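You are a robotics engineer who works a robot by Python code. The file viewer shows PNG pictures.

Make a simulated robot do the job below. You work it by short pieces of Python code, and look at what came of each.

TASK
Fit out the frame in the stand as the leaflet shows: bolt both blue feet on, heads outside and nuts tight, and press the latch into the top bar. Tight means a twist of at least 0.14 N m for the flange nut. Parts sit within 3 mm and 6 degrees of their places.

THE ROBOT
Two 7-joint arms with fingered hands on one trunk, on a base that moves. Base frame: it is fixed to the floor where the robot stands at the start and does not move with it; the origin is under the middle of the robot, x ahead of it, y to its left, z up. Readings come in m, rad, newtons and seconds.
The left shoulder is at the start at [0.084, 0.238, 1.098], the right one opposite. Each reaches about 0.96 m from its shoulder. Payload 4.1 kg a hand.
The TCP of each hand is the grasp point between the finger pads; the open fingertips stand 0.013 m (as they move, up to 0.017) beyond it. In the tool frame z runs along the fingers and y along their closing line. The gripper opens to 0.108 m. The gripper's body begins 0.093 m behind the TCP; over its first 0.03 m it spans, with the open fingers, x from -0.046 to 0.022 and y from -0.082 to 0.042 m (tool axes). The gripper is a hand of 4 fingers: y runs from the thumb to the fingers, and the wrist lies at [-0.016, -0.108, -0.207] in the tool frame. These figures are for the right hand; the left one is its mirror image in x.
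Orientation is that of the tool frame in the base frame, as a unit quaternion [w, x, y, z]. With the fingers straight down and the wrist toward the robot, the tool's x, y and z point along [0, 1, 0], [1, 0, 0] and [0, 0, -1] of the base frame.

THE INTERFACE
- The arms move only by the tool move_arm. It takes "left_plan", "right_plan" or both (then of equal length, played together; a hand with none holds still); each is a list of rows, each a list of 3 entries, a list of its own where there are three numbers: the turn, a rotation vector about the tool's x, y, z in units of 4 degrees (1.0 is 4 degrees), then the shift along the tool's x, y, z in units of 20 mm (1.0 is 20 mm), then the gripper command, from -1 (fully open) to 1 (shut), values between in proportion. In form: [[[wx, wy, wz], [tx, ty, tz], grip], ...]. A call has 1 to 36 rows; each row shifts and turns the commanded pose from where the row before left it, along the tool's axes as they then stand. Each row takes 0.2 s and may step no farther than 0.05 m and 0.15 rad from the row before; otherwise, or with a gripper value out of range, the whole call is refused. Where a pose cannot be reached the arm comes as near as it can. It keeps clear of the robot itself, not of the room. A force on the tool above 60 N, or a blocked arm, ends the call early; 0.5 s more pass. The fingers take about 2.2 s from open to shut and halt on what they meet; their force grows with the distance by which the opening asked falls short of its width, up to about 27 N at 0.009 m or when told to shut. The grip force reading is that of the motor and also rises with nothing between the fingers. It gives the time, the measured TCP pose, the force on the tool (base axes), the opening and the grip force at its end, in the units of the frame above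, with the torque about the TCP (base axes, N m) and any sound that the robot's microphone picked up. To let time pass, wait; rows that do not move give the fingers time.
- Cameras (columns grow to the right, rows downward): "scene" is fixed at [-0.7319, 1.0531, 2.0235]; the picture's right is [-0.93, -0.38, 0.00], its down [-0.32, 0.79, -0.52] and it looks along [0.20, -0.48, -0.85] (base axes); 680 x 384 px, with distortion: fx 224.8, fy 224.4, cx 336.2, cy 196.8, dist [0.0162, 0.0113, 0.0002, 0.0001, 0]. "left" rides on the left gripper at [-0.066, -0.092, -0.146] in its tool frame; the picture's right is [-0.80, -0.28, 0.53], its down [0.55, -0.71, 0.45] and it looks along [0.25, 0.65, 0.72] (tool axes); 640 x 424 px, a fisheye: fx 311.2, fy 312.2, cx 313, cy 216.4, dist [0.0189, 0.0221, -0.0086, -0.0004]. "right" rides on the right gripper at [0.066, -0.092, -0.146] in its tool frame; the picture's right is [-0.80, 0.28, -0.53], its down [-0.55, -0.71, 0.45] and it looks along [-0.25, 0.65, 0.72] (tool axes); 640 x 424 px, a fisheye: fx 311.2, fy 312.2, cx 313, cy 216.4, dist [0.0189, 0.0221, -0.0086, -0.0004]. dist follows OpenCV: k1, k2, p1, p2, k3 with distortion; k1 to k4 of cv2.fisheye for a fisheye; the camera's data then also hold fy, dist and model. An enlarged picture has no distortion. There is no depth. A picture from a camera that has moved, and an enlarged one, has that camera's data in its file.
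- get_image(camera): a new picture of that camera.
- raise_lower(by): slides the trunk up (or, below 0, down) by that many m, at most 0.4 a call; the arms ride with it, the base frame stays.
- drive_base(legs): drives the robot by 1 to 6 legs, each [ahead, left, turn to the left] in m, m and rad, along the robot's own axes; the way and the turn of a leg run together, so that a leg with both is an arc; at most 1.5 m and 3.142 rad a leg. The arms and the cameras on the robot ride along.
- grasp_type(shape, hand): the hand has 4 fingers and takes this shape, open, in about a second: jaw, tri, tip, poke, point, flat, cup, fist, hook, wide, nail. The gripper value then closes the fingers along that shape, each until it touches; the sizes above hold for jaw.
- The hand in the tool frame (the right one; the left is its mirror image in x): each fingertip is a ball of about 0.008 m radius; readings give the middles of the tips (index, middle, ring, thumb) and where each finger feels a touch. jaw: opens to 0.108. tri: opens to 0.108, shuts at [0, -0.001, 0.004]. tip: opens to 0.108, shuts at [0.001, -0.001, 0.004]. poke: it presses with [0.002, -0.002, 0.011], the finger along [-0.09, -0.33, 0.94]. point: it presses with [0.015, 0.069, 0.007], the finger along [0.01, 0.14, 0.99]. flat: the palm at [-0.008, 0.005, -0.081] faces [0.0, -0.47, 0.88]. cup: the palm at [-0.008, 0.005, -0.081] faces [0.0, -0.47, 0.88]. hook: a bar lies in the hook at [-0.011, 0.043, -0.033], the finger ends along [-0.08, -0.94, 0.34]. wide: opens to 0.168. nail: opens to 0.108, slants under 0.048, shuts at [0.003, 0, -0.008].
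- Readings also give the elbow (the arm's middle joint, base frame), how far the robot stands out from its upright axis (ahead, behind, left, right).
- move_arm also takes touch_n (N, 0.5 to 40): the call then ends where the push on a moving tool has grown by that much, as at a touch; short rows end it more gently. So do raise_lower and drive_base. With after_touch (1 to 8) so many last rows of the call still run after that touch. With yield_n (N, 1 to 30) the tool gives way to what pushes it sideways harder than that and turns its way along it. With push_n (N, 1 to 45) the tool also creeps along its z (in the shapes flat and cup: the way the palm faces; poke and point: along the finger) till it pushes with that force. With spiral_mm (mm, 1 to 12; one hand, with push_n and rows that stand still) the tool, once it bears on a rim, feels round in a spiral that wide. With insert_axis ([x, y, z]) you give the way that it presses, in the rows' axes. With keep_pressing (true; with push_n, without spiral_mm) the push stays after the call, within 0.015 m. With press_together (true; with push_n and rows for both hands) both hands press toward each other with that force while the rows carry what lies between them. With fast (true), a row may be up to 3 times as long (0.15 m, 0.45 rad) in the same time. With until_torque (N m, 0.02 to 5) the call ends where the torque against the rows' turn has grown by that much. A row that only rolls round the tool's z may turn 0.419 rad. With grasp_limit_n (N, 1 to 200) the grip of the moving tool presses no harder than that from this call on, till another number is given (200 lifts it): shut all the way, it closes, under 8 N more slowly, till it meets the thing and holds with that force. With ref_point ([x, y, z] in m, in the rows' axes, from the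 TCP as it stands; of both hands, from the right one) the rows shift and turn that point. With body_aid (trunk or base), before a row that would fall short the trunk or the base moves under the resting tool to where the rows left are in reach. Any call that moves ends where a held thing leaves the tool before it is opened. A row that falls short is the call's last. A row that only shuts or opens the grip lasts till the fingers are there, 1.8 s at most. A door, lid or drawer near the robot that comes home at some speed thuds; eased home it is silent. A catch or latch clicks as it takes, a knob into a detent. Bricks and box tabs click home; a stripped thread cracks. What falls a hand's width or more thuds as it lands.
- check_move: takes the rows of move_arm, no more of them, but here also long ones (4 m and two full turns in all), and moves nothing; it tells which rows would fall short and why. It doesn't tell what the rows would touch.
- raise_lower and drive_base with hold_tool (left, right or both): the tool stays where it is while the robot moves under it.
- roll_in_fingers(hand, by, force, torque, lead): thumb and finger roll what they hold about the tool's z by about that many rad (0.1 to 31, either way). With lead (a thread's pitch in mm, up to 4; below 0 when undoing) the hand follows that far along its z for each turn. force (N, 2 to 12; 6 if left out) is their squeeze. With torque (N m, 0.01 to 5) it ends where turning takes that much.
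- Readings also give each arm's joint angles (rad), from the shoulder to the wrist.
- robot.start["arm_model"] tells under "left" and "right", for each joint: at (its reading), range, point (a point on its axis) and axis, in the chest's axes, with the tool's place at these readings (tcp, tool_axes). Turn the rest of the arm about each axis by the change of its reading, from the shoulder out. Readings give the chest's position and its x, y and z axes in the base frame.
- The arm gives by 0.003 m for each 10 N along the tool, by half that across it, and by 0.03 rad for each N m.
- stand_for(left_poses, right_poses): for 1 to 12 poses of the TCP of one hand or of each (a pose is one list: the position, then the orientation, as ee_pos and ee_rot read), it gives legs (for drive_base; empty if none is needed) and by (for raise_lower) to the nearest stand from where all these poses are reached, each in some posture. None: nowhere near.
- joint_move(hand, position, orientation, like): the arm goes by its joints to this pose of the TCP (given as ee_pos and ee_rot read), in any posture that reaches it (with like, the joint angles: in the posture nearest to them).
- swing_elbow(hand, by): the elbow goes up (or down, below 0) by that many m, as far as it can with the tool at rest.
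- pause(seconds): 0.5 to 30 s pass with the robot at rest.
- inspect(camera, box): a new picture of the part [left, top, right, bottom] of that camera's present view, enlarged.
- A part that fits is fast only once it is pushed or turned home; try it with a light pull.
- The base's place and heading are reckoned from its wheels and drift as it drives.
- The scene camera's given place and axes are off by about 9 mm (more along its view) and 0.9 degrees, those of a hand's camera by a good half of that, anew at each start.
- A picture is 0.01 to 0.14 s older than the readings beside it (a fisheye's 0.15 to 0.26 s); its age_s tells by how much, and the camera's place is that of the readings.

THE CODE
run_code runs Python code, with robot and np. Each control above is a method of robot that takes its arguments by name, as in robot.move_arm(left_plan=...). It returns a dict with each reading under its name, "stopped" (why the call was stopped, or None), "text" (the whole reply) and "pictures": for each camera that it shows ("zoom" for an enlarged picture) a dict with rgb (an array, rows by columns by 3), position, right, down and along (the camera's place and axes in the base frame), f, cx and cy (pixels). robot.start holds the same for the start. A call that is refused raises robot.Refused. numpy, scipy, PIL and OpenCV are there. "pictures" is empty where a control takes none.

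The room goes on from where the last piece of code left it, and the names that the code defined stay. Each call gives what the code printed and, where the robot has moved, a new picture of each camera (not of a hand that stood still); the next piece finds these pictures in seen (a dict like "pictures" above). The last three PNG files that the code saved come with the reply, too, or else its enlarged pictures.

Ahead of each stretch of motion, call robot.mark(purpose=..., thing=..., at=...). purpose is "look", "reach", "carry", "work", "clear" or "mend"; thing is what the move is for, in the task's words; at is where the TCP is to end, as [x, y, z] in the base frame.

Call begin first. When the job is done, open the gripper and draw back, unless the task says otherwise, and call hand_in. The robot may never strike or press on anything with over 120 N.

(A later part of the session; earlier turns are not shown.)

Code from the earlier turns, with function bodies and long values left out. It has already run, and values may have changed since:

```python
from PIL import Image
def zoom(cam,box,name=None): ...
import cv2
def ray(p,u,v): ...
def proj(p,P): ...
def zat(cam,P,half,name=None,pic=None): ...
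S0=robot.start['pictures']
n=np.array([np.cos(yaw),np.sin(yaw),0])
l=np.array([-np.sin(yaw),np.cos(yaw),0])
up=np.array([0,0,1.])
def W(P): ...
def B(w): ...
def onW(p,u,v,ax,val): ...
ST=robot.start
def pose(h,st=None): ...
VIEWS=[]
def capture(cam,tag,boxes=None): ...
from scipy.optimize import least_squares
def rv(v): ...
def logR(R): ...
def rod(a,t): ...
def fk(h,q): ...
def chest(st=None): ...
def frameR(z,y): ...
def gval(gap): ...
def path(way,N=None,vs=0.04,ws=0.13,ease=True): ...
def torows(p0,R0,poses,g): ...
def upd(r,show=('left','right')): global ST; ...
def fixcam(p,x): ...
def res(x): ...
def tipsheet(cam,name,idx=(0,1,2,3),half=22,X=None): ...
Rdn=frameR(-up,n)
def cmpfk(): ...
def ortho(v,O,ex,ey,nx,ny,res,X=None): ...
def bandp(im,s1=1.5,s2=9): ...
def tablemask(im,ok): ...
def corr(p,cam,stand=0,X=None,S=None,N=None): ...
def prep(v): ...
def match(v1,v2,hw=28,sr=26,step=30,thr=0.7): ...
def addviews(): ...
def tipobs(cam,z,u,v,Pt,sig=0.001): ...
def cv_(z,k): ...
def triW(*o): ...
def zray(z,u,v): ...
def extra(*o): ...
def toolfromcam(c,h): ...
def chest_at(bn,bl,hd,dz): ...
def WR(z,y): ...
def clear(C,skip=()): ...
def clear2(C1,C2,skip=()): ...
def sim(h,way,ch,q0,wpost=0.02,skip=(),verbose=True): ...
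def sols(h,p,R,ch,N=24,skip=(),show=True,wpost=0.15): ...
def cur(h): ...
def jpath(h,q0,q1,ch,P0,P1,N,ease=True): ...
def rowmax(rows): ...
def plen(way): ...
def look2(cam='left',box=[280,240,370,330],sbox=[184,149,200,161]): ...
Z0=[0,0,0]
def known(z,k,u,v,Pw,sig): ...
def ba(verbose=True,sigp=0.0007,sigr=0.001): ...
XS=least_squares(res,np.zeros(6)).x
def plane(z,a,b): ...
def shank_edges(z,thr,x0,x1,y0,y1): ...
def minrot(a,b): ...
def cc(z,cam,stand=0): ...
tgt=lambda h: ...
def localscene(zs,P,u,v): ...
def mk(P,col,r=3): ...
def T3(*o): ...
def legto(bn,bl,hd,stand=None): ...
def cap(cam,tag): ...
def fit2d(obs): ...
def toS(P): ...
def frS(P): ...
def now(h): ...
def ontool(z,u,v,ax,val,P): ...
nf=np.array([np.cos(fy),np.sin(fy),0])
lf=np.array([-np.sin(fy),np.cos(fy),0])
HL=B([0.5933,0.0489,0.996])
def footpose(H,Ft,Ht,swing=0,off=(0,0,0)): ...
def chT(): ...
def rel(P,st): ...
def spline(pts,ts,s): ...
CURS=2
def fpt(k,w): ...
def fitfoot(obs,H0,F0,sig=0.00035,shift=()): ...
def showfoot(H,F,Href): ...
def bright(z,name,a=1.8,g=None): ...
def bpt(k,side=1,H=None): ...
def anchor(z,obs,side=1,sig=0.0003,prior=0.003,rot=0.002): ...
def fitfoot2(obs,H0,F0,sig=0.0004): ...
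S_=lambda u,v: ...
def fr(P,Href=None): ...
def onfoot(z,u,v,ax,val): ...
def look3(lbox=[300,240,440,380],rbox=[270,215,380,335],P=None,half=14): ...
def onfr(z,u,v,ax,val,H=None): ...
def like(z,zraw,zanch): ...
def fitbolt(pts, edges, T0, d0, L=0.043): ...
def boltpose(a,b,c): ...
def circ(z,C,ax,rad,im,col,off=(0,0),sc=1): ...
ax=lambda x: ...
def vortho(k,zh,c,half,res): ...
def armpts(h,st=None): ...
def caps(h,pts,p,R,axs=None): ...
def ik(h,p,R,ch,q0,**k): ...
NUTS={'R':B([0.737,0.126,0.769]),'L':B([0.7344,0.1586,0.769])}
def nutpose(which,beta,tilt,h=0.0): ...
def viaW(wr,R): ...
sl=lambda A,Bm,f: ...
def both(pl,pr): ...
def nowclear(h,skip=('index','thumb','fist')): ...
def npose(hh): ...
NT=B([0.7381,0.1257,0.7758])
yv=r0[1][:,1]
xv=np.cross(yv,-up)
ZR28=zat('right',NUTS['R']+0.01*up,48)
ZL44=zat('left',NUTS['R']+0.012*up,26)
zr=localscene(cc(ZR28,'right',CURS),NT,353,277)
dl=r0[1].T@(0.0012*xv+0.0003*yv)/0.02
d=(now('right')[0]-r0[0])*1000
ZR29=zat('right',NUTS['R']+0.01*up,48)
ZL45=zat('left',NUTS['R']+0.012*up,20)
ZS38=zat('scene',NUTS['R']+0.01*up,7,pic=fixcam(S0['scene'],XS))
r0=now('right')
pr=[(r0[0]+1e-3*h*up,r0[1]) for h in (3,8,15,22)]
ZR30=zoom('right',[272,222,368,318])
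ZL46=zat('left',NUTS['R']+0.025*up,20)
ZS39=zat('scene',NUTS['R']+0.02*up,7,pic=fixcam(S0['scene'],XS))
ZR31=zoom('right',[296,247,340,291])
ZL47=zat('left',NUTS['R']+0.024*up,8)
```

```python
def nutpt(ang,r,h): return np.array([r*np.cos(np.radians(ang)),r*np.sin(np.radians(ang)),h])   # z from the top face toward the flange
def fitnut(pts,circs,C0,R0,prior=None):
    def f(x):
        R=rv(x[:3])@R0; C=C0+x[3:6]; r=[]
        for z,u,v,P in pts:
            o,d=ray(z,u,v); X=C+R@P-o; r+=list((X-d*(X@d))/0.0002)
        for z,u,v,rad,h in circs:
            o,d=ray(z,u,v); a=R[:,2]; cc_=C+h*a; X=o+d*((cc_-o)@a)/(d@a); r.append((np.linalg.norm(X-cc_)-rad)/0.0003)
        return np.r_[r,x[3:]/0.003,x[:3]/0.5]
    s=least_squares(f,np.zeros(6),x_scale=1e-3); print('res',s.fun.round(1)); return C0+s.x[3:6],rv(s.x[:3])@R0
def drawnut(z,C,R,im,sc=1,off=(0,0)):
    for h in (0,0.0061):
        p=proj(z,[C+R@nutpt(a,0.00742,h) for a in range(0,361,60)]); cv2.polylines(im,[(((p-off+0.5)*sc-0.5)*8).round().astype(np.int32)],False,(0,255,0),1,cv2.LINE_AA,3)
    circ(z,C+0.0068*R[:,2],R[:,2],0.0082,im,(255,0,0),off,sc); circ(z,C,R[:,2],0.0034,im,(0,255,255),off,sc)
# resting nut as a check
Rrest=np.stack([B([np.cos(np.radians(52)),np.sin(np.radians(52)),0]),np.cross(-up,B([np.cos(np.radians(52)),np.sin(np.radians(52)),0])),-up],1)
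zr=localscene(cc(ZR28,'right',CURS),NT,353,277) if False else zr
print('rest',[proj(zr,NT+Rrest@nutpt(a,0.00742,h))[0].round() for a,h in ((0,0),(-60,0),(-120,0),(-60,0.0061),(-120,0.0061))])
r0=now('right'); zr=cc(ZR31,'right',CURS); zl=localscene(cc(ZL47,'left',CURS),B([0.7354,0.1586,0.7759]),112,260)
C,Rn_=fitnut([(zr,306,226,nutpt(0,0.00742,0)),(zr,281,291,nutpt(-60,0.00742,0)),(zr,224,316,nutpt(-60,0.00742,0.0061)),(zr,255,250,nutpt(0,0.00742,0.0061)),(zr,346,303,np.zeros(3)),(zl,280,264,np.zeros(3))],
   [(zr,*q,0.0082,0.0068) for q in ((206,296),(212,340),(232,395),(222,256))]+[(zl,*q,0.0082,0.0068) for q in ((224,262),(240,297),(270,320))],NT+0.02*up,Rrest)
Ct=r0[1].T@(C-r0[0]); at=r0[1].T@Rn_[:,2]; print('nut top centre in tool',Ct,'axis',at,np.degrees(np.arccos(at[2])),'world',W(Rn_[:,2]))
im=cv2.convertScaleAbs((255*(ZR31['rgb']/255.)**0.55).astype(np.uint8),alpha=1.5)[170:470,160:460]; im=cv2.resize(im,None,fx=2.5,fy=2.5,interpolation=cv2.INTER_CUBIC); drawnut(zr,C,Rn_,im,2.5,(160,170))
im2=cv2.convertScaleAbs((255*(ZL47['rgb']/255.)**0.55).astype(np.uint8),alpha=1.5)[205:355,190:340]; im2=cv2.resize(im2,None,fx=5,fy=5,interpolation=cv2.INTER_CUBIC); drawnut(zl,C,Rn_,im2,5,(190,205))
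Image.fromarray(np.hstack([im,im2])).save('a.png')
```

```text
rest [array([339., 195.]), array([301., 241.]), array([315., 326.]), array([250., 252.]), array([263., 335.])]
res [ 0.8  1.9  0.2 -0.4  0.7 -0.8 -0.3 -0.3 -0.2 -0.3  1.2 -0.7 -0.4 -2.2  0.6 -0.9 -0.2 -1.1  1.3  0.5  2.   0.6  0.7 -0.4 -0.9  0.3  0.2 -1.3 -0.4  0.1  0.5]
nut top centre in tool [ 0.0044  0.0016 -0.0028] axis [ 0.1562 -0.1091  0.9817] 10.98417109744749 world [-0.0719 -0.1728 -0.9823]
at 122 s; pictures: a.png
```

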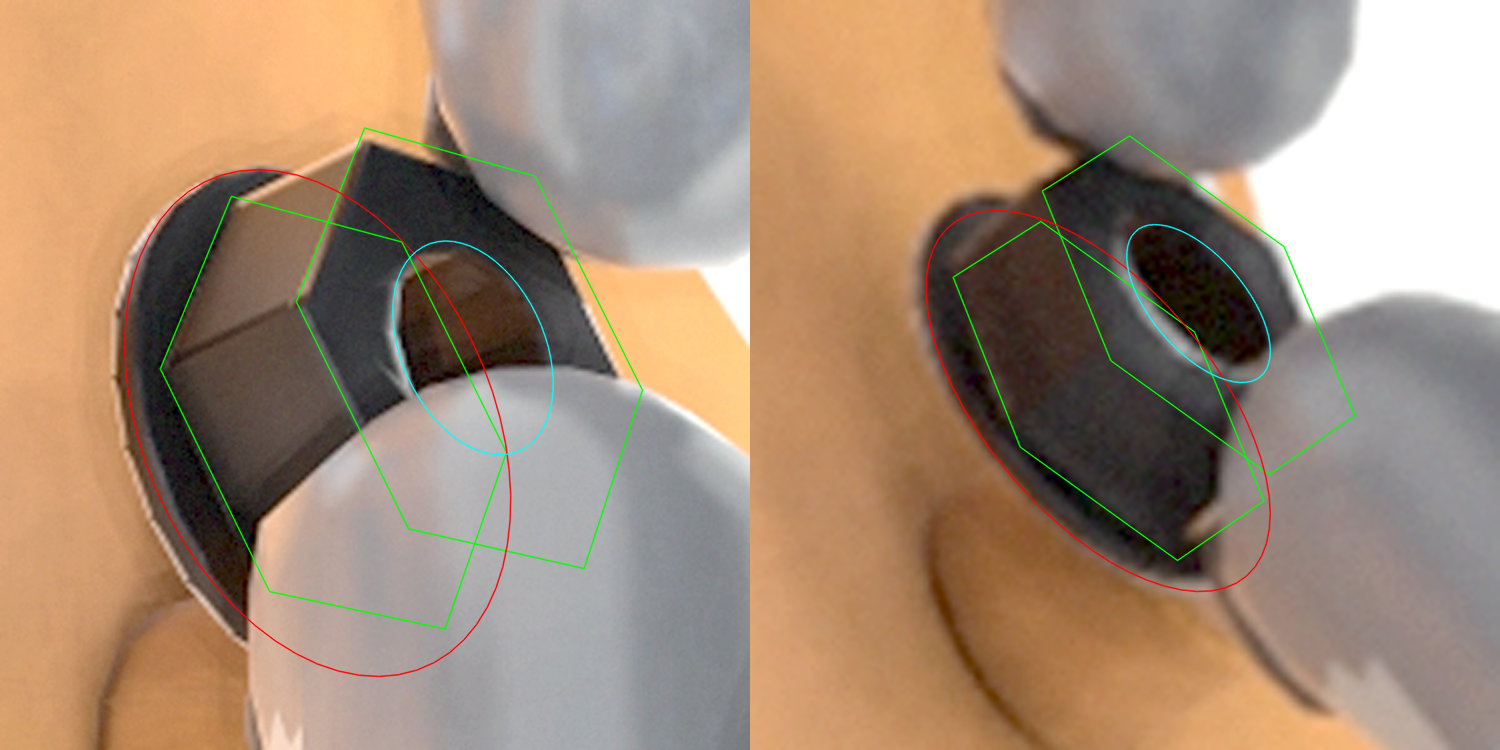

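```python
Nf=Ct+0.0068*at    # flange face centre in the tool frame
def nutat(a,b,c,roll=0,H=None,side=1,Nf_=None,at_=None):
    H=HL if H is None else H; at_=at if at_ is None else at_; Nf_=Nf if Nf_ is None else Nf_
    R=frameR(side*lf,rod(lf,np.radians(roll))@up)@minrot(at_,[0,0,1])
    return H+1e-3*(a*nf+side*b*lf+c*up)-R@Nf_,R
Pn=nutat(0,-48,-0.5,roll=0)
r0=now('right'); wv=np.array([-0.016,-0.108,-0.207]); w0=W(r0[0]+r0[1]@wv); w1=W(Pn[0]+Pn[1]@wv); print(w0,w1,W(Pn[0]))
s=np.linspace(0,1,51)[1:]
TP=spline([W(r0[0]),[0.715,0.145,0.85],[0.59,0.17,0.87],[0.49,0.10,0.92],[0.49,0.0,0.975],[0.55,-0.025,0.993],W(Pn[0])],[0,0.13,0.33,0.55,0.75,0.9,1],s)
fr_=np.clip((s-0.25)/0.68,0,1); fr_=fr_*fr_*(3-2*fr_)*0.5+0.5*fr_
way=[(B(p),sl(r0[1],Pn[1],f)) for p,f in zip(TP,fr_)]
pr=path([r0]+way,vs=0.032,ws=0.115); N=len(pr); print(N)
qr,oR=sim('right',[r0]+pr,chT(),ST['right_joint angles'],wpost=0,skip=('index','thumb'))
print([o[0].round(1).tolist() for o in oR[::5]])
for b in (-20,-13):
    P=nutat(0,b,-0.5); q,e,pts=ik('right',*P,chT(),qr); print(b,clear(caps('right',pts,*P),('index','thumb')),clear(caps('right',pts,*P)))
l0=now('left'); PhL=(HL+0.05*lf-0.003*up,frameR(-lf,nf))
pl=[l0]*(N-13)+path([l0,PhL],N=13)
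print(both(pl,pr))
rowsR=torows(*r0,pr,1.0); rowsL=torows(*l0,pl,gval(0.06)); c=robot.check_move(left_plan=rowsL,right_plan=rowsR); print(c['text'][:200],rowmax(rowsR),rowmax(rowsL))
```

```text
[0.6225 0.1435 0.9924] [ 0.5806 -0.1975  0.8641] [ 0.5977 -0.0037  0.9941]
26
right err 0.000 margin 0.04 q [ 0.83  0.88 -1.16  1.5   0.71  1.21  0.65] elbow [ 0.29 -0.36  0.95] (np.float64(0.032), 'wrist', 'headL', [0.73, 0.13, 0.82])
[[1.1, 0.0, -0.7, 1.1, 0.1, -1.5, 0.5], [0.9, 0.0, -0.7, 1.6, 0.0, -1.8, 0.6], [0.6, 0.2, -0.7, 2.3, 0.0, -1.6, 0.5], [0.3, 0.4, -0.5, 2.5, 0.4, -1.0, 0.4], [0.3, 1.1, -0.6, 2.3, 1.2, 0.1, -0.0], [0.7, 1.0, -1.1, 1.8, 0.7, 1.1, 0.6]]
-20 (np.float64(0.026), 'fist', 'legL') (np.float64(0.005), 'thumb', 'legL')
-13 (np.float64(0.019), 'fist', 'legL') (np.float64(-0.0), 'index', 'loopL')
(np.float64(0.123), 'index', 'thumb', 25)
every row is in reach
left fingertips at the last pose, as now bent (base frame): [[0.603, 0.251, 1.001], [0.603, 0.252, 0.983], [0.529, 0.299, 0.965], [0.501, 0.227, 0.986]]
right fingertips at the l (np.float64(0.11300516344833052), np.float64(0.03141951028678059)) (np.float64(0.03987089699370482), np.float64(0.02864967840333041))
at 122 s; pictures: scene
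```

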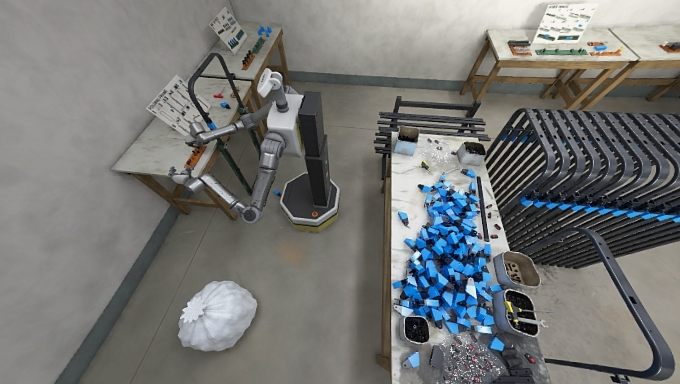

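```python
z=robot.get_image(camera='scene')
print(z.keys())
print(np.round(np.array([r[0]+r[1]+[r[2]] for r in rowsR]),2))
print(np.round(np.array([r[0]+r[1]+[r[2]] for r in rowsL]),2))
```

```text
dict_keys(['stopped', 'text', 'taken', 'pictures'])
[[ 0.    0.    0.    0.03 -0.06 -0.78  1.  ]
 [ 0.    0.    0.    0.15 -0.29 -1.53  1.  ]
 [ 0.    0.    0.    0.45 -0.82 -1.23  1.  ]
 [ 0.    0.    0.    0.65 -1.26 -0.66  1.  ]
 [-0.04  0.03 -0.02  0.62 -1.4  -0.36  1.  ]
 [-0.74  0.55 -0.3   0.49 -1.47 -0.25  1.  ]
 [-1.14  0.85 -0.46  0.3  -1.48 -0.31  1.  ]
 [-1.23  0.92 -0.5   0.05 -1.24 -0.43  1.  ]
 [-1.23  0.92 -0.5  -0.12 -0.99 -0.53  1.  ]
 [-1.23  0.92 -0.5  -0.21 -0.81 -0.61  1.  ]
 [-1.23  0.92 -0.5  -0.28 -0.66 -0.67  1.  ]
 [-1.23  0.92 -0.5  -0.32 -0.53 -0.72  1.  ]
 [-1.23  0.92 -0.5  -0.35 -0.41 -0.76  1.  ]
 [-1.23  0.92 -0.5  -0.37 -0.3  -0.79  1.  ]
 [-1.23  0.92 -0.5  -0.39 -0.2  -0.81  1.  ]
 [-1.23  0.92 -0.5  -0.41 -0.1  -0.8   1.  ]
 [-1.23  0.92 -0.5  -0.43  0.01 -0.78  1.  ]
 [-1.23  0.92 -0.5  -0.45  0.1  -0.74  1.  ]
 [-1.23  0.92 -0.5  -0.5   0.19 -0.66  1.  ]
 [-1.23  0.92 -0.5  -0.56  0.26 -0.57  1.  ]
 [-1.23  0.92 -0.5  -0.65  0.3  -0.43  1.  ]
 [-1.23  0.92 -0.5  -0.78  0.33 -0.25  1.  ]
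 [-1.23  0.92 -0.5  -0.93  0.31 -0.03  1.  ]
 [-1.23  0.92 -0.5  -1.17  0.22  0.38  1.  ]
 [-0.35  0.26 -0.14 -1.3  -0.    0.86  1.  ]
 [ 0.    0.    0.   -0.61 -0.05  0.49  1.  ]]
[[ 0.    0.    0.    0.    0.    0.   -0.11]
 [ 0.    0.    0.    0.    0.    0.   -0.11]
 [ 0.    0.    0.    0.    0.    0.   -0.11]
 [ 0.    0.    0.    0.    0.    0.   -0.11]
 [ 0.    0.    0.    0.    0.    0.   -0.11]
 [ 0.    0.    0.    0.    0.    0.   -0.11]
 [ 0.    0.    0.    0.    0.    0.   -0.11]
 [ 0.    0.    0.    0.    0.    0.   -0.11]
 [ 0.    0.    0.    0.    0.    0.   -0.11]
 [ 0.    0.    0.    0.    0.    0.   -0.11]
 [ 0.    0.    0.    0.    0.    0.   -0.11]
 [ 0.    0.    0.    0.    0.    0.   -0.11]
 [ 0.    0.    0.    0.    0.    0.   -0.11]
 [ 0.23 -0.17  0.03 -0.27 -0.27  0.6  -0.11]
 [ 0.45 -0.34  0.07 -0.53 -0.52  1.22 -0.11]
 [ 0.45 -0.34  0.07 -0.5  -0.48  1.25 -0.11]
 [ 0.45 -0.34  0.07 -0.47 -0.44  1.28 -0.11]
 [ 0.45 -0.34  0.07 -0.44 -0.4   1.3  -0.11]
 [ 0.45 -0.34  0.07 -0.41 -0.35  1.32 -0.11]
 [ 0.45 -0.34  0.07 -0.38 -0.31  1.34 -0.11]
 [ 0.45 -0.34  0.07 -0.35 -0.27  1.36 -0.11]
 [ 0.45 -0.34  0.07 -0.32 -0.22  1.38 -0.11]
 [ 0.45 -0.34  0.07 -0.29 -0.17  1.39 -0.11]
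 [ 0.45 -0.34  0.07 -0.26 -0.13  1.4  -0.11]
 [ 0.45 -0.34  0.07 -0.22 -0.08  1.41 -0.11]
 [ 0.23 -0.17  0.03 -0.1  -0.02  0.71 -0.11]]
at 122 s; pictures: none, as the robot has not moved
```

```python
robot.mark(purpose='carry',thing='flange nut to the left bolt (left hand comes to the bolt head)',at=[float(x) for x in Pn[0]])
r=robot.grasp_type(shape='nail',hand='left'); upd(r,show=('left',))
r=robot.move_arm(left_plan=rowsL,right_plan=rowsR); upd(r)
for h,P in (('right',Pn),('left',PhL)):
    p,R=now(h); print(h,fr(p),fr(P[0]),np.degrees(logR(P[1].T@R)).round(2))
```

```text
t 123.0 stopped: None
left W [0.5988 0.441  0.9504] F(W) [-0.4389 -0.5073  0.3   ] T(W) [-0.0097  0.0025  0.02  ] gap 0.1014 gf 0.0 elbowW [0.1083 0.6603 0.8755] q [0.168, 0.935, -0.026, 2.096, 1.07, -0.651, 1.391]
  > right_touch: [[0.0019, 0.0069, -0.0009], -, -, [0.0001, -0.0055, -0.001]]
t 127.8 stopped: stopped in row 21 (right hand): the held thing left the tool; the commanded pose is now the measured one
left W [0.594  0.271  0.9714] F(W) [0.0741 0.2907 0.    ] T(W) [ 0.0169 -0.0146  0.03  ] gap 0.0602 gf 0.0 elbowW [0.177  0.5775 0.8216] q [0.34, 0.67, -0.223, 2.164, 0.892, -0.71, 1.508]
right W [0.4851 0.0099 0.9721] F(W) [ 0.0456 -0.6308 -0.3   ] T(W) [ 0.0074  0.0291 -0.02  ] gap 0.0 gf 5.0 elbowW [ 0.1333 -0.4171  0.8736] q [0.258, 0.944, -0.593, 2.232, 0.382, 0.178, 0.705]
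  > left joints allow a turn about the tool's z of: [0.524, -2.793]
  > right joints allow a turn about the tool's z of: [1.047, -6.283]
  > heard: thud
  > stopped in row 21 (right hand): the held thing left the tool; the commanded pose is now the measured one
right [-106.3  -40.8  -25.2] [  4.8 -52.5  -1.9] [ 24.11 -17.48   9.19]
left [  1.  219.7 -24.5] [ 0. 50. -3.] [-11.05   8.24  -1.59]
at 128 s; pictures: scene, right, left
```

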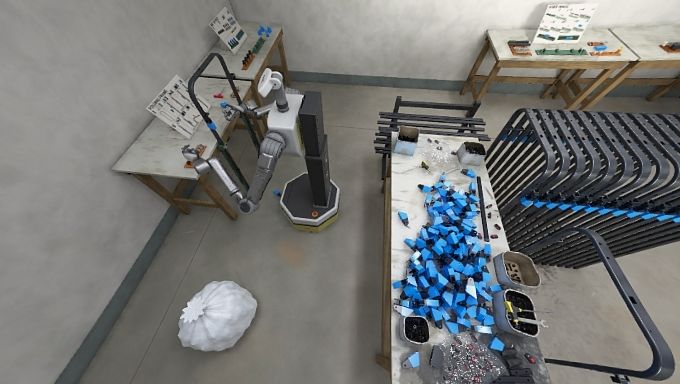

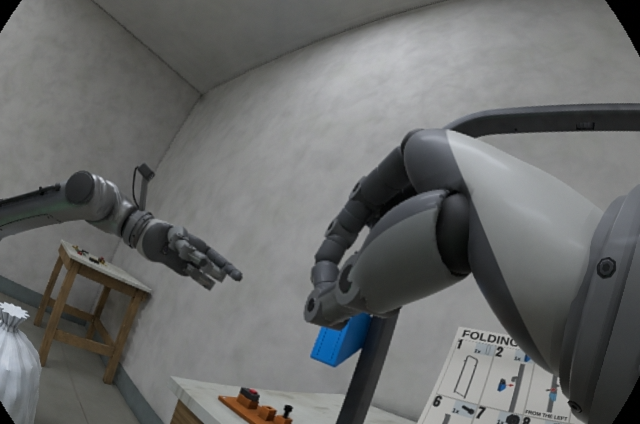

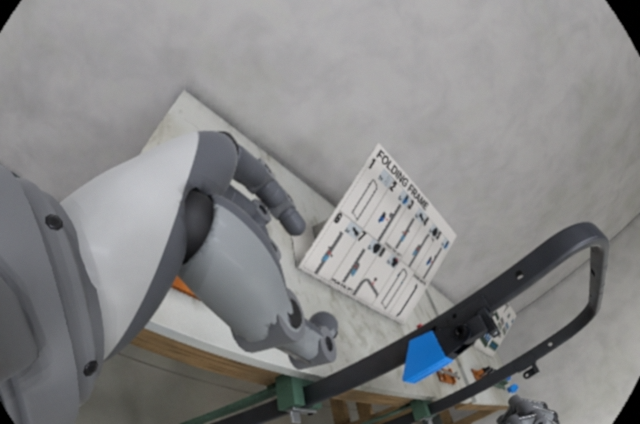

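```python
print(ST['trunk travel left (down, up)'], ST['robot x, y, heading'], ST['stands out'])
print(r['text'])
zs=robot.get_image(camera='scene')['pictures']['scene']
for w in [(0.48,0.02,0),(0.368,-0.015,0),(0.6,0.1,0),(0.6,0.3,0),(0.6,-0.3,0),(0.9,0,0)]:
    print(w,proj(zs,B(*w) if False else B(w)))
z1=zoom('scene',[210,150,330,250],'s1.png')
```

```text
[-0.6, 0.34] [-0.0749, 0.102, 0.251] [0.702, 0.289, 0.545, 0.614]
t: 127.8
left_ee_pos: [0.5087, 0.4093, 0.9714]
left_ee_rot: [0.551, 0.402, 0.639, -0.354]
left_force: [0.0, 0.3, 0.0]
left_torque: [0.02, -0.01, 0.03]
left_finger_gap: 0.0602
left_grip_force: 0.0
left_shape: nail
left_fingertips: [[0.0001, 0.0371, -0.0007], [0.0095, -0.0038, -0.051], [0.0269, -0.007, -0.0585], [0.003, -0.0384, -0.0038]]
left_joint angles: [0.34, 0.67, -0.223, 2.164, 0.892, -0.71, 1.508]
left_elbow: [0.0289, 0.6033, 0.8216]
right_ee_pos: [0.4676, 0.1294, 0.9721]
right_ee_rot: [0.015, 0.131, 0.805, 0.578]
right_force: [0.2, -0.6, -0.3]
right_torque: [0.0, 0.03, -0.02]
right_finger_gap: 0.0
right_grip_force: 5.0
right_shape: nail
right_fingertips: [[0.0039, 0.0069, -0.0065], [-0.0091, -0.0044, -0.052], [-0.0268, -0.008, -0.0598], [0.0019, -0.008, -0.0083]]
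right_joint angles: [0.258, 0.944, -0.593, 2.232, 0.382, 0.178, 0.705]
right_elbow: [0.2322, -0.3712, 0.8736]
left joints allow a turn about the tool's z of: [0.524, -2.793]
right joints allow a turn about the tool's z of: [1.047, -6.283]
trunk travel left (down, up): [-0.6, 0.34]
robot x, y, heading: [-0.0749, 0.102, 0.251]
stands out: [0.702, 0.289, 0.545, 0.614]
chest position: [-0.0744, 0.1029, 1.0933]
chest axes: [[0.9689, 0.2475, -0.0016], [-0.2475, 0.9689, -0.0013], [0.0012, 0.0017, 1.0]]
heard: thud
stopped in row 21 (right hand): the held thing left the tool; the commanded pose is now the measured one
(0.48, 0.02, 0) [[265.31   191.1121]]
(0.368, -0.015, 0) [[276.4322 189.6114]]
(0.6, 0.1, 0) [[251.9387 196.1123]]
(0.6, 0.3, 0) [[245.3222 212.8874]]
(0.6, -0.3, 0) [[263.5262 166.6041]]
(0.9, 0, 0) [[228.137  185.0547]]
at 130 s; pictures: s1.png
```

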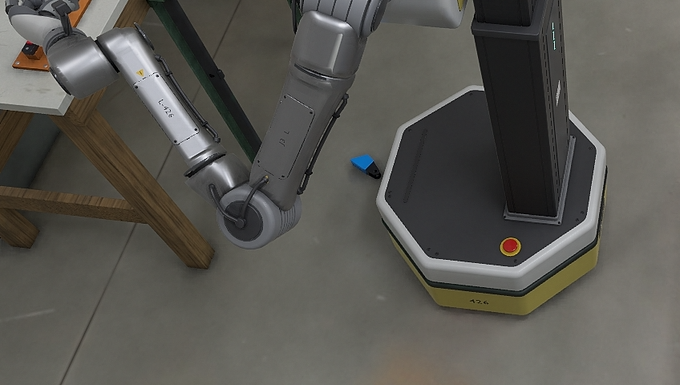

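```python
from PIL import Image
def tiles(cam,boxes,name,a=1.3):
    ims=[]
    for b in boxes:
        z=robot.inspect(camera=cam,box=b)['pictures']['zoom']; ims.append(np.clip(z['rgb'].astype(float)*a,0,255).astype(np.uint8))
    h=max(i.shape[0] for i in ims); w=max(i.shape[1] for i in ims)
    n=len(ims); cols=2; rows=(n+1)//2
    M=np.zeros((rows*h,cols*w,3),np.uint8)
    for k,i in enumerate(ims): M[(k//2)*h:(k//2)*h+i.shape[0],(k%2)*w:(k%2)*w+i.shape[1]]=i
    Image.fromarray(M).save(name)
tiles('scene',[[170,130,283,194],[260,130,373,194],[170,185,283,249],[260,185,373,249]],'t1.png')
tiles('scene',[[170,240,283,304],[270,240,383,304],[80,185,193,249],[280,80,393,144]],'t2.png')
print(robot.get_image(camera='scene')['taken'])
```

```text
at 130 s; pictures: t1.png, t2.png
```

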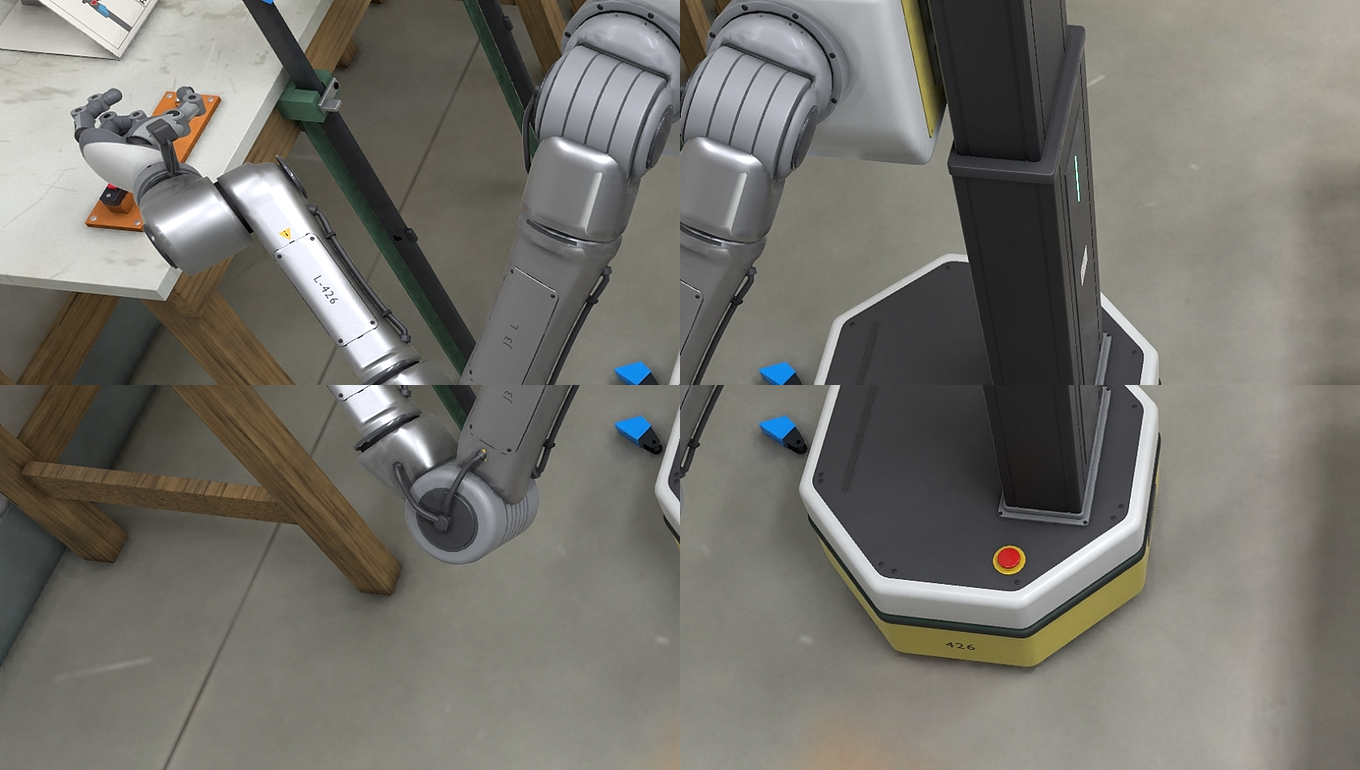

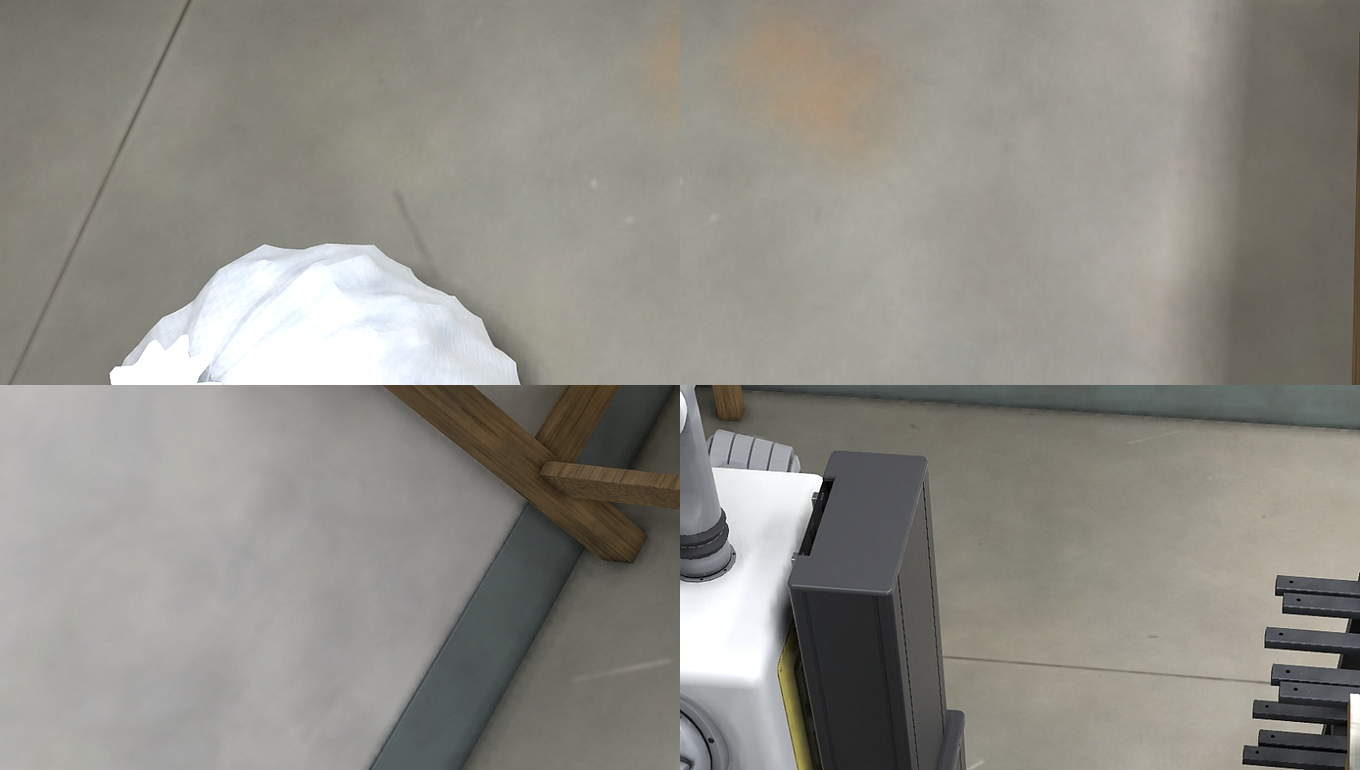

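```python
for k in range(12,23): print(k+1,W(pr[k][0]).round(3))
pl_=robot.get_image(camera='left')['pictures']['left']; pr_=robot.get_image(camera='right')['pictures']['right']
for w in [(0.48,0.02,0),(0.6,0.1,0),(0.7,-0.2,0),(0.5,-0.3,0),(0.9,0,0),(0.9,-0.5,0)]:
    print(w,proj(pl_,B(w)),proj(pr_,B(w)))
tiles('left',[[200,330,340,424],[320,330,460,424],[440,330,580,424],[100,330,240,424]],'t1.png',1.6)
tiles('right',[[0,300,160,424],[120,320,280,424]],'t2.png',1.4)
```

```text
13 [0.494 0.107 0.916]
14 [0.487 0.092 0.925]
15 [0.482 0.077 0.933]
16 [0.479 0.061 0.942]
17 [0.478 0.046 0.951]
18 [0.479 0.03  0.959]
19 [0.482 0.016 0.967]
20 [0.489 0.002 0.974]
21 [ 0.499 -0.01   0.98 ]
22 [ 0.512 -0.019  0.986]
23 [ 0.531 -0.025  0.99 ]
(0.48, 0.02, 0) [[137.6128 499.5052]] [[123.7131 716.6175]]
(0.6, 0.1, 0) [[114.7084 456.9952]] [[144.374  698.8997]]
(0.7, -0.2, 0) [[201.0726 442.7938]] [[288.0511 749.5541]]
(0.5, -0.3, 0) [[227.5211 498.9773]] [[265.8681 730.5529]]
(0.9, 0, 0) [[153.5434 377.8249]] [[275.5641 691.6061]]
(0.9, -0.5, 0) [[263.1742 404.6132]] [[449.604  735.2785]]
at 130 s; pictures: t1.png, t2.png
```

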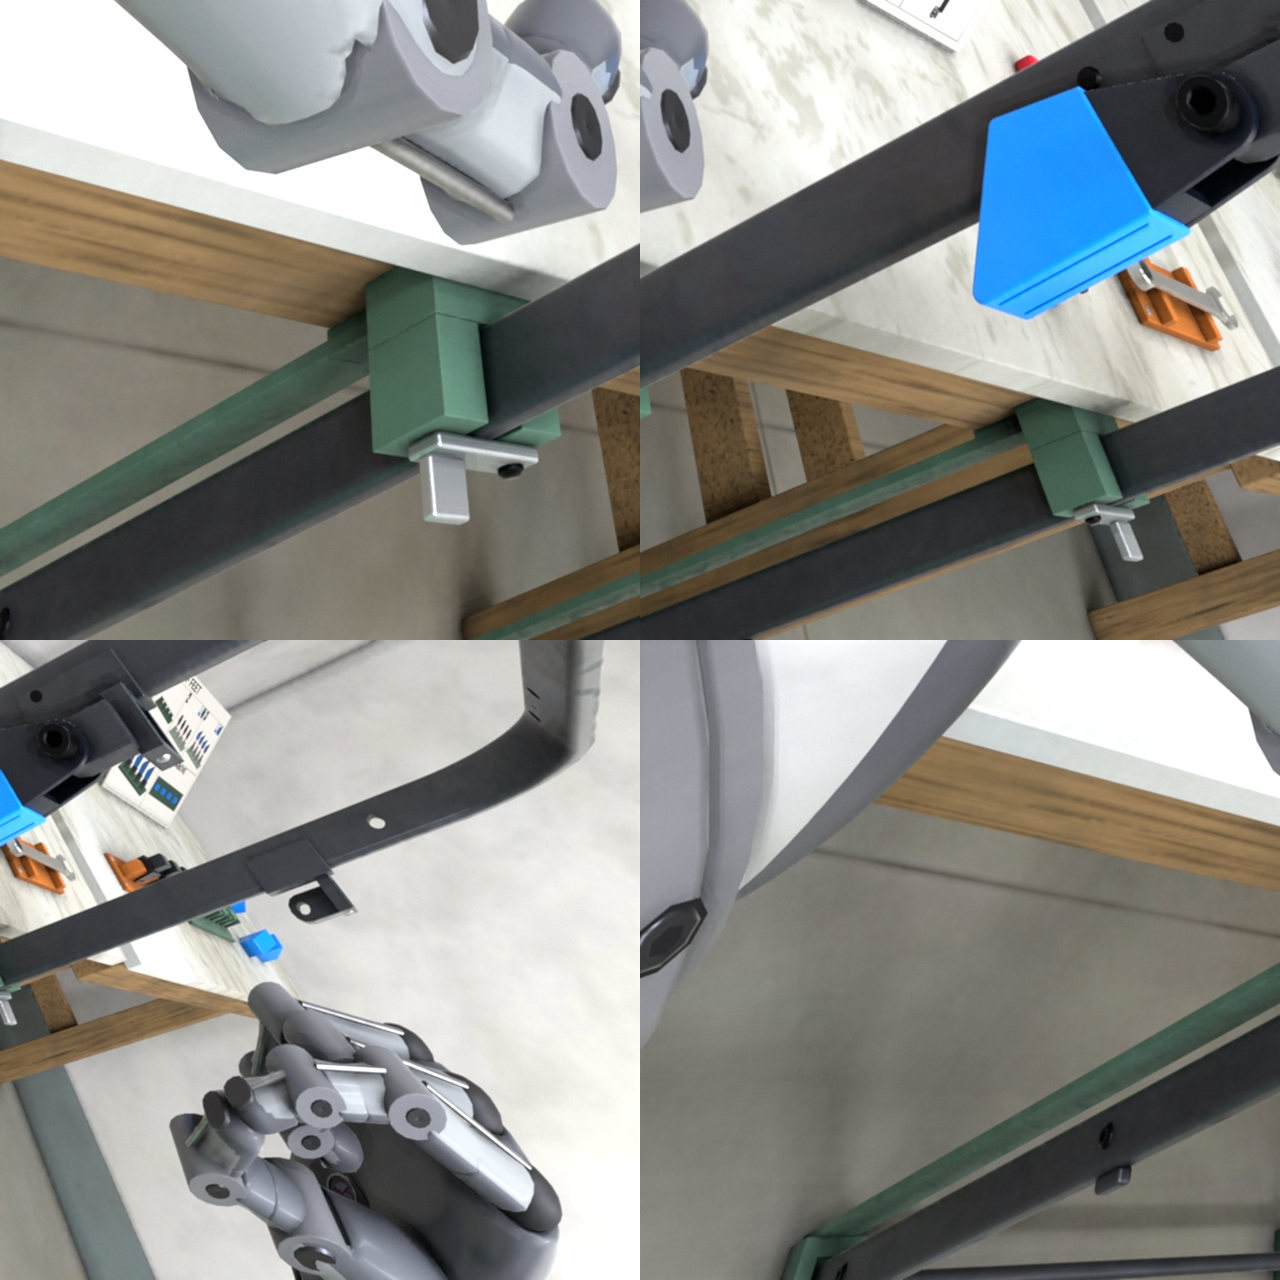

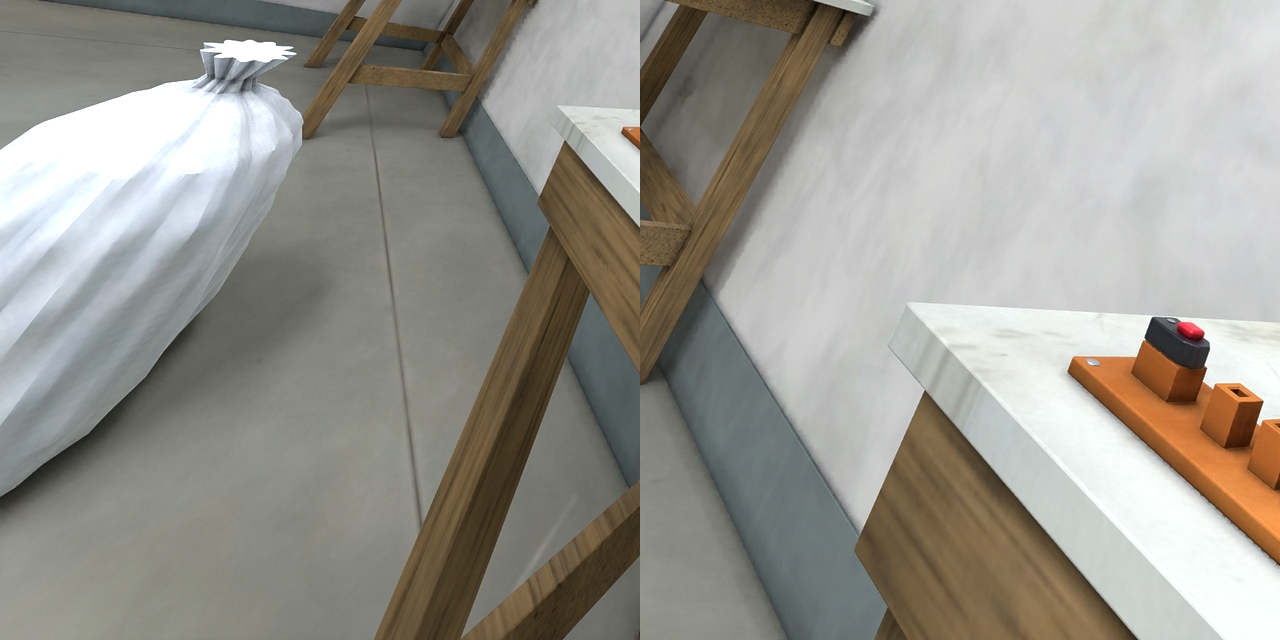

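```python
pR,RR=now('right')
z=zat('left',pR,22,'a.png'); bright(z,'a.png',1.6)
z2=zat('right',pR,45,'b.png'); bright(z2,'b.png',1.6)
z3=zat('scene',pR,25,'c.png')
print(proj(z,pR),proj(z2,pR))
for t in ST['right_fingertips']: print(proj(z,pR+RR@np.array(t)),proj(z2,pR+RR@np.array(t)))
```

```text
[[375.3112 599.0403]] [[321.6892 309.6457]]
[[509.3164 635.1316]] [[348.8907 195.6705]]
[[710.4963 737.4528]] [[820.6222 197.2445]]
[[613.738  586.1983]] [[1095.3324  338.5683]]
[[404.9309 706.2831]] [[329.59   349.6335]]
at 130 s; pictures: a.png, b.png, c.png
```

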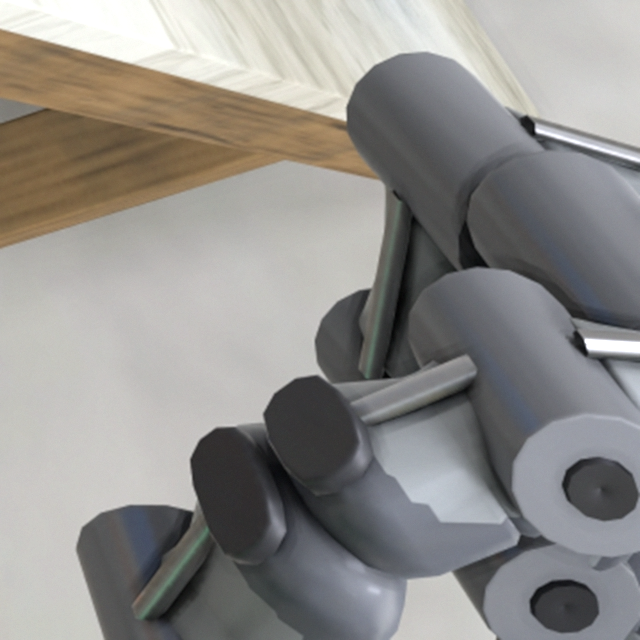

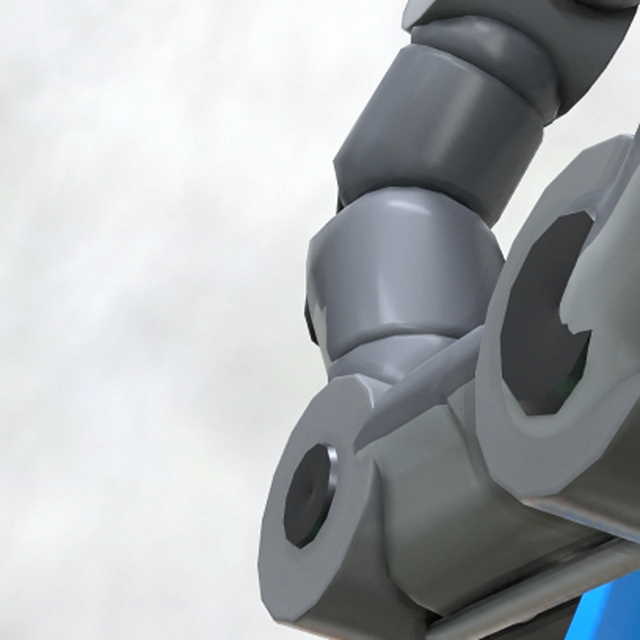

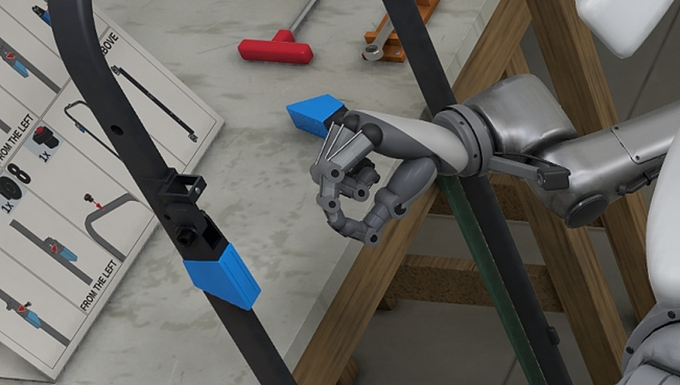

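```python
pR0=now('right'); pL0=now('left')
PR1=(B([0.42,-0.15,0.69]),Rdn); PL1=(pL0[0]-0.11*n+0.02*l+np.array([0,0,0.03]),pL0[1])
wayR=[pR0,(B([0.45,-0.07,0.86]),pR0[1]@rv(0.5*logR(pR0[1].T@Rdn))),PR1]
sim('right',wayR,chT(),ST['right_joint angles'],wpost=0); sim('left',[pL0,PL1],chT(),ST['left_joint angles'],wpost=0)
pr=path(wayR); N=len(pr); pl=path([pL0,PL1],N=N); print(N)
rowsR=torows(*pR0,pr,np.linspace(1,gval(0.03),N)); rowsL=torows(*pL0,pl,gval(0.06))
print(rowmax(rowsR)); print(robot.check_move(left_plan=rowsL,right_plan=rowsR)['text'])
```

```text
right err 0.007 margin 0.03 q [ 0.1   0.89 -0.69  2.34  0.17 -1.37  1.04] elbow [ 0.08 -0.4   0.84] (np.float64(0.097), 'fist', 'loopL', [0.48, 0.0, 0.96])
left err 0.000 margin 0.04 q [ 0.13  0.75 -0.1   2.48  0.87 -0.79  1.64] elbow [0.1  0.61 0.82] (np.float64(0.195), 'fist', 'table', [0.57, 0.27, 0.98])
13
(np.float64(0.1284152868680504), np.float64(0.03171049598406751))
every row is in reach
left fingertips at the last pose, as now bent (base frame): [[0.433, 0.417, 1.0], [0.374, 0.446, 0.998], [0.367, 0.454, 0.982], [0.364, 0.387, 0.998]]
right fingertips at the last pose, as now bent (base frame): [[0.451, -0.036, 0.696], [0.446, -0.051, 0.75], [0.448, -0.068, 0.758], [0.439, -0.04, 0.698]]
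at 130 s; pictures: scene
```

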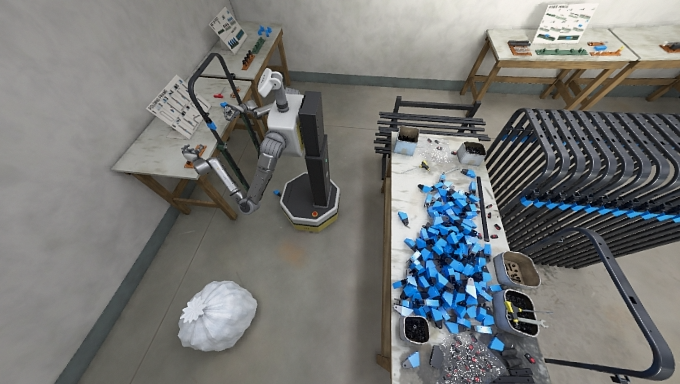

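```python
PR1=(B([0.42,-0.15,0.63]),Rdn)
wayR=[pR0,(B([0.45,-0.075,0.81]),pR0[1]@rv(0.5*logR(pR0[1].T@Rdn))),PR1]
sim('right',wayR,chT(),ST['right_joint angles'],wpost=0)
pr=path(wayR); N=len(pr); pl=path([pL0,PL1],N=N)
rowsR=torows(*pR0,pr,np.linspace(1,gval(0.03),N)); rowsL=torows(*pL0,pl,gval(0.06))
robot.mark(purpose='mend',thing='dropped flange nut (find it on the floor)',at=[float(x) for x in PR1[0]])
r=robot.move_arm(left_plan=rowsL,right_plan=rowsR); upd(r)
```

```text
right err 0.000 margin 0.11 q [-0.    0.76 -0.66  2.2   0.07 -1.25  0.93] elbow [ 0.04 -0.37  0.8 ] (np.float64(0.099), 'fist', 'loopL', [0.48, -0.0, 0.95])
t 133.1 stopped: None
left W [0.4861 0.2893 0.999 ] F(W) [ 0.5358  0.4826 -0.5   ] T(W) [ 0.0146  0.0169 -0.01  ] gap 0.0602 gf 0.1 elbowW [0.0974 0.6118 0.8203] q [0.122, 0.747, -0.086, 2.489, 0.867, -0.791, 1.634]
right W [ 0.4207 -0.1503  0.6303] F(W) [-0.1691  0.1463  0.5   ] T(W) [-0.0194  0.0049  0.01  ] gap 0.0292 gf 0.1 elbowW [ 0.0458 -0.371   0.8012] q [-0.009, 0.754, -0.654, 2.211, 0.061, -1.253, 0.932]
  > left joints allow a turn about the tool's z of: [6.283, -2.618]
  > right joints allow a turn about the tool's z of: [1.571, -5.236]
at 133 s; pictures: scene, right, left
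```

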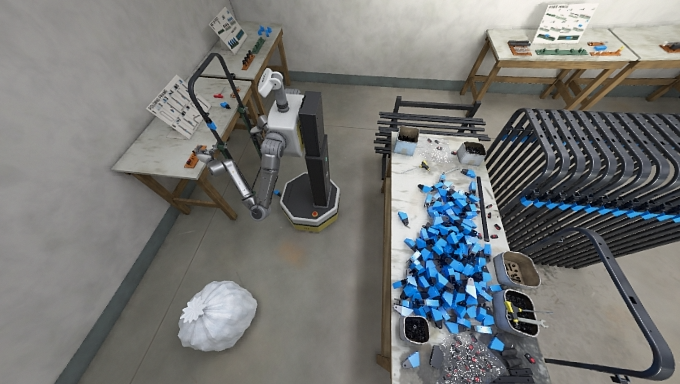

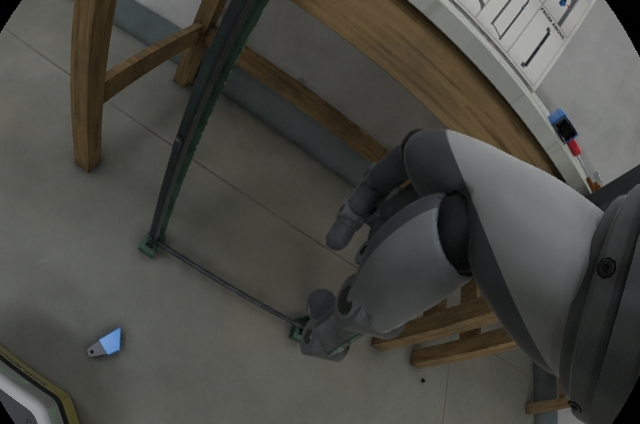

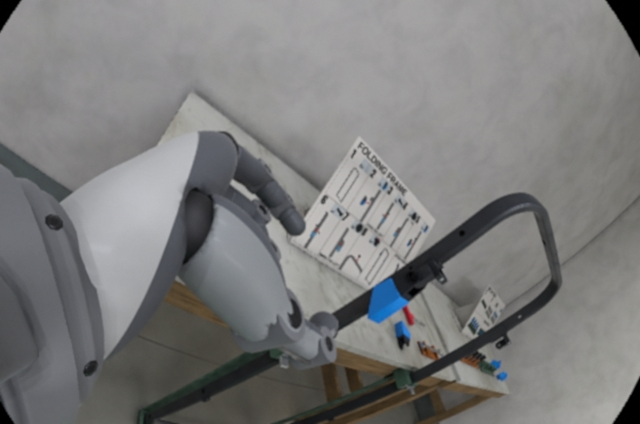

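```python
z=zoom('right',[402,360,442,400],'a.png'); bright(z,'a.png',1.8)
zf=robot.get_image(camera='right')['pictures']['right']; bright(zf,'b.png',2.0)
o,d=ray(cc(zf,'right',CURS),422.5,380); P=o+d*(0.004-o[2])/d[2]; print(W(P), np.linalg.norm(P-o))
Pf=P
zs=zat('scene',P,15,'c.png'); print(proj(zs,P))
```

```text
[ 0.6488 -0.9767  0.004 ] 1.2267631263229746
[[334.4025 197.8074]]
at 133 s; pictures: a.png, b.png, c.png
```

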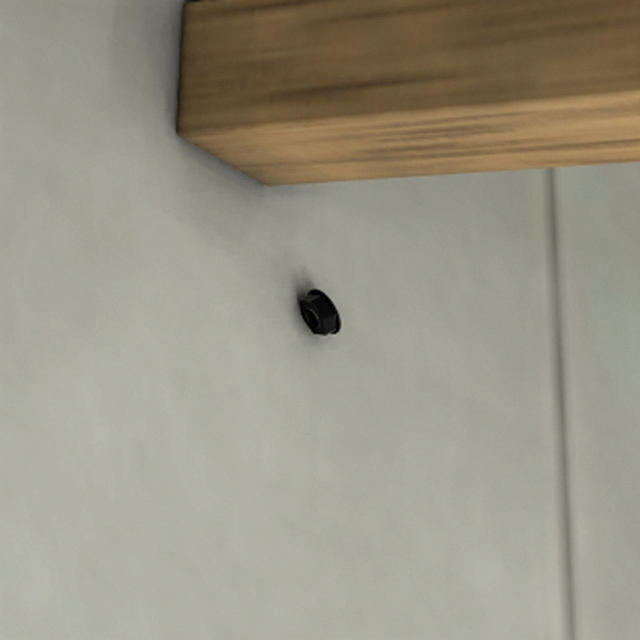

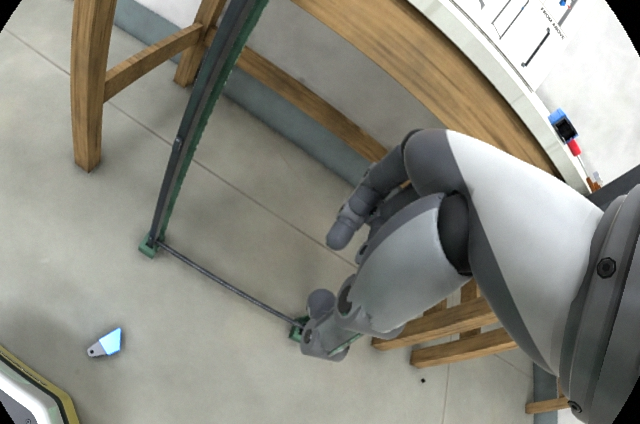

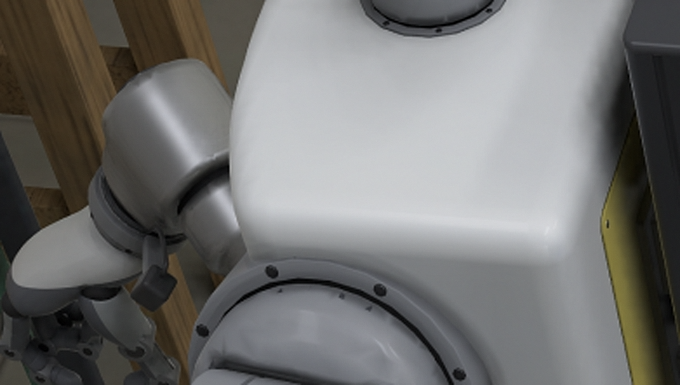

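```python
def vshow(k,P,half,name,a=1.6,size=800):
    v=VIEWS[k]; z=vortho if False else None
    best=None
    for t in v['tiles']:
        q=cc(t,v['cam'],v['stand']); uv=proj(q,P)[0]; H_,W_=t['rgb'].shape[:2]
        if (P-q['position'])@q['along']<=0: continue
        m=min(uv[0],uv[1],W_-uv[0],H_-uv[1])
        if best is None or m>best[0]: best=(m,q,uv)
    m,q,uv=best; im=Image.fromarray(np.clip(q['rgb'].astype(float)*a,0,255).astype(np.uint8)).crop([int(uv[0]-half),int(uv[1]-half),int(uv[0]+half),int(uv[1]+half)]).resize((size,size),Image.BICUBIC); im.save(name); print(k,m,uv)
vshow(12,B([0.74,0.14,0.775]),200,'a.png'); vshow(5,B([0.74,0.14,0.775]),200,'b.png')
for k,v in enumerate(VIEWS):
    q=cc(v['full'],v['cam'],v['stand']); print(k,proj(q,Pf)[0].round(), ((Pf-q['position'])@q['along']).round(2))
```

```text
12 96.74621742205193 [447.8862  96.7462]
5 178.59320182925973 [461.4068 412.9495]
0 [637. 135.] 0.8
1 [324. 344.] 1.27
2 [723. 173.] 0.46
3 [730. 158.] 0.41
4 [398. 272.] 1.3
5 [728. 162.] 0.43
6 [367. 394.] 1.41
7 [-103.  275.] 0.28
8 [-157.  216.] 0.12
9 [379. 433.] 1.25
10 [-186.  178.] 0.02
11 [413. 422.] 1.42
12 [304. 487.] 1.02
13 [419. 488.] 1.13
at 133 s; pictures: a.png, b.png
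```

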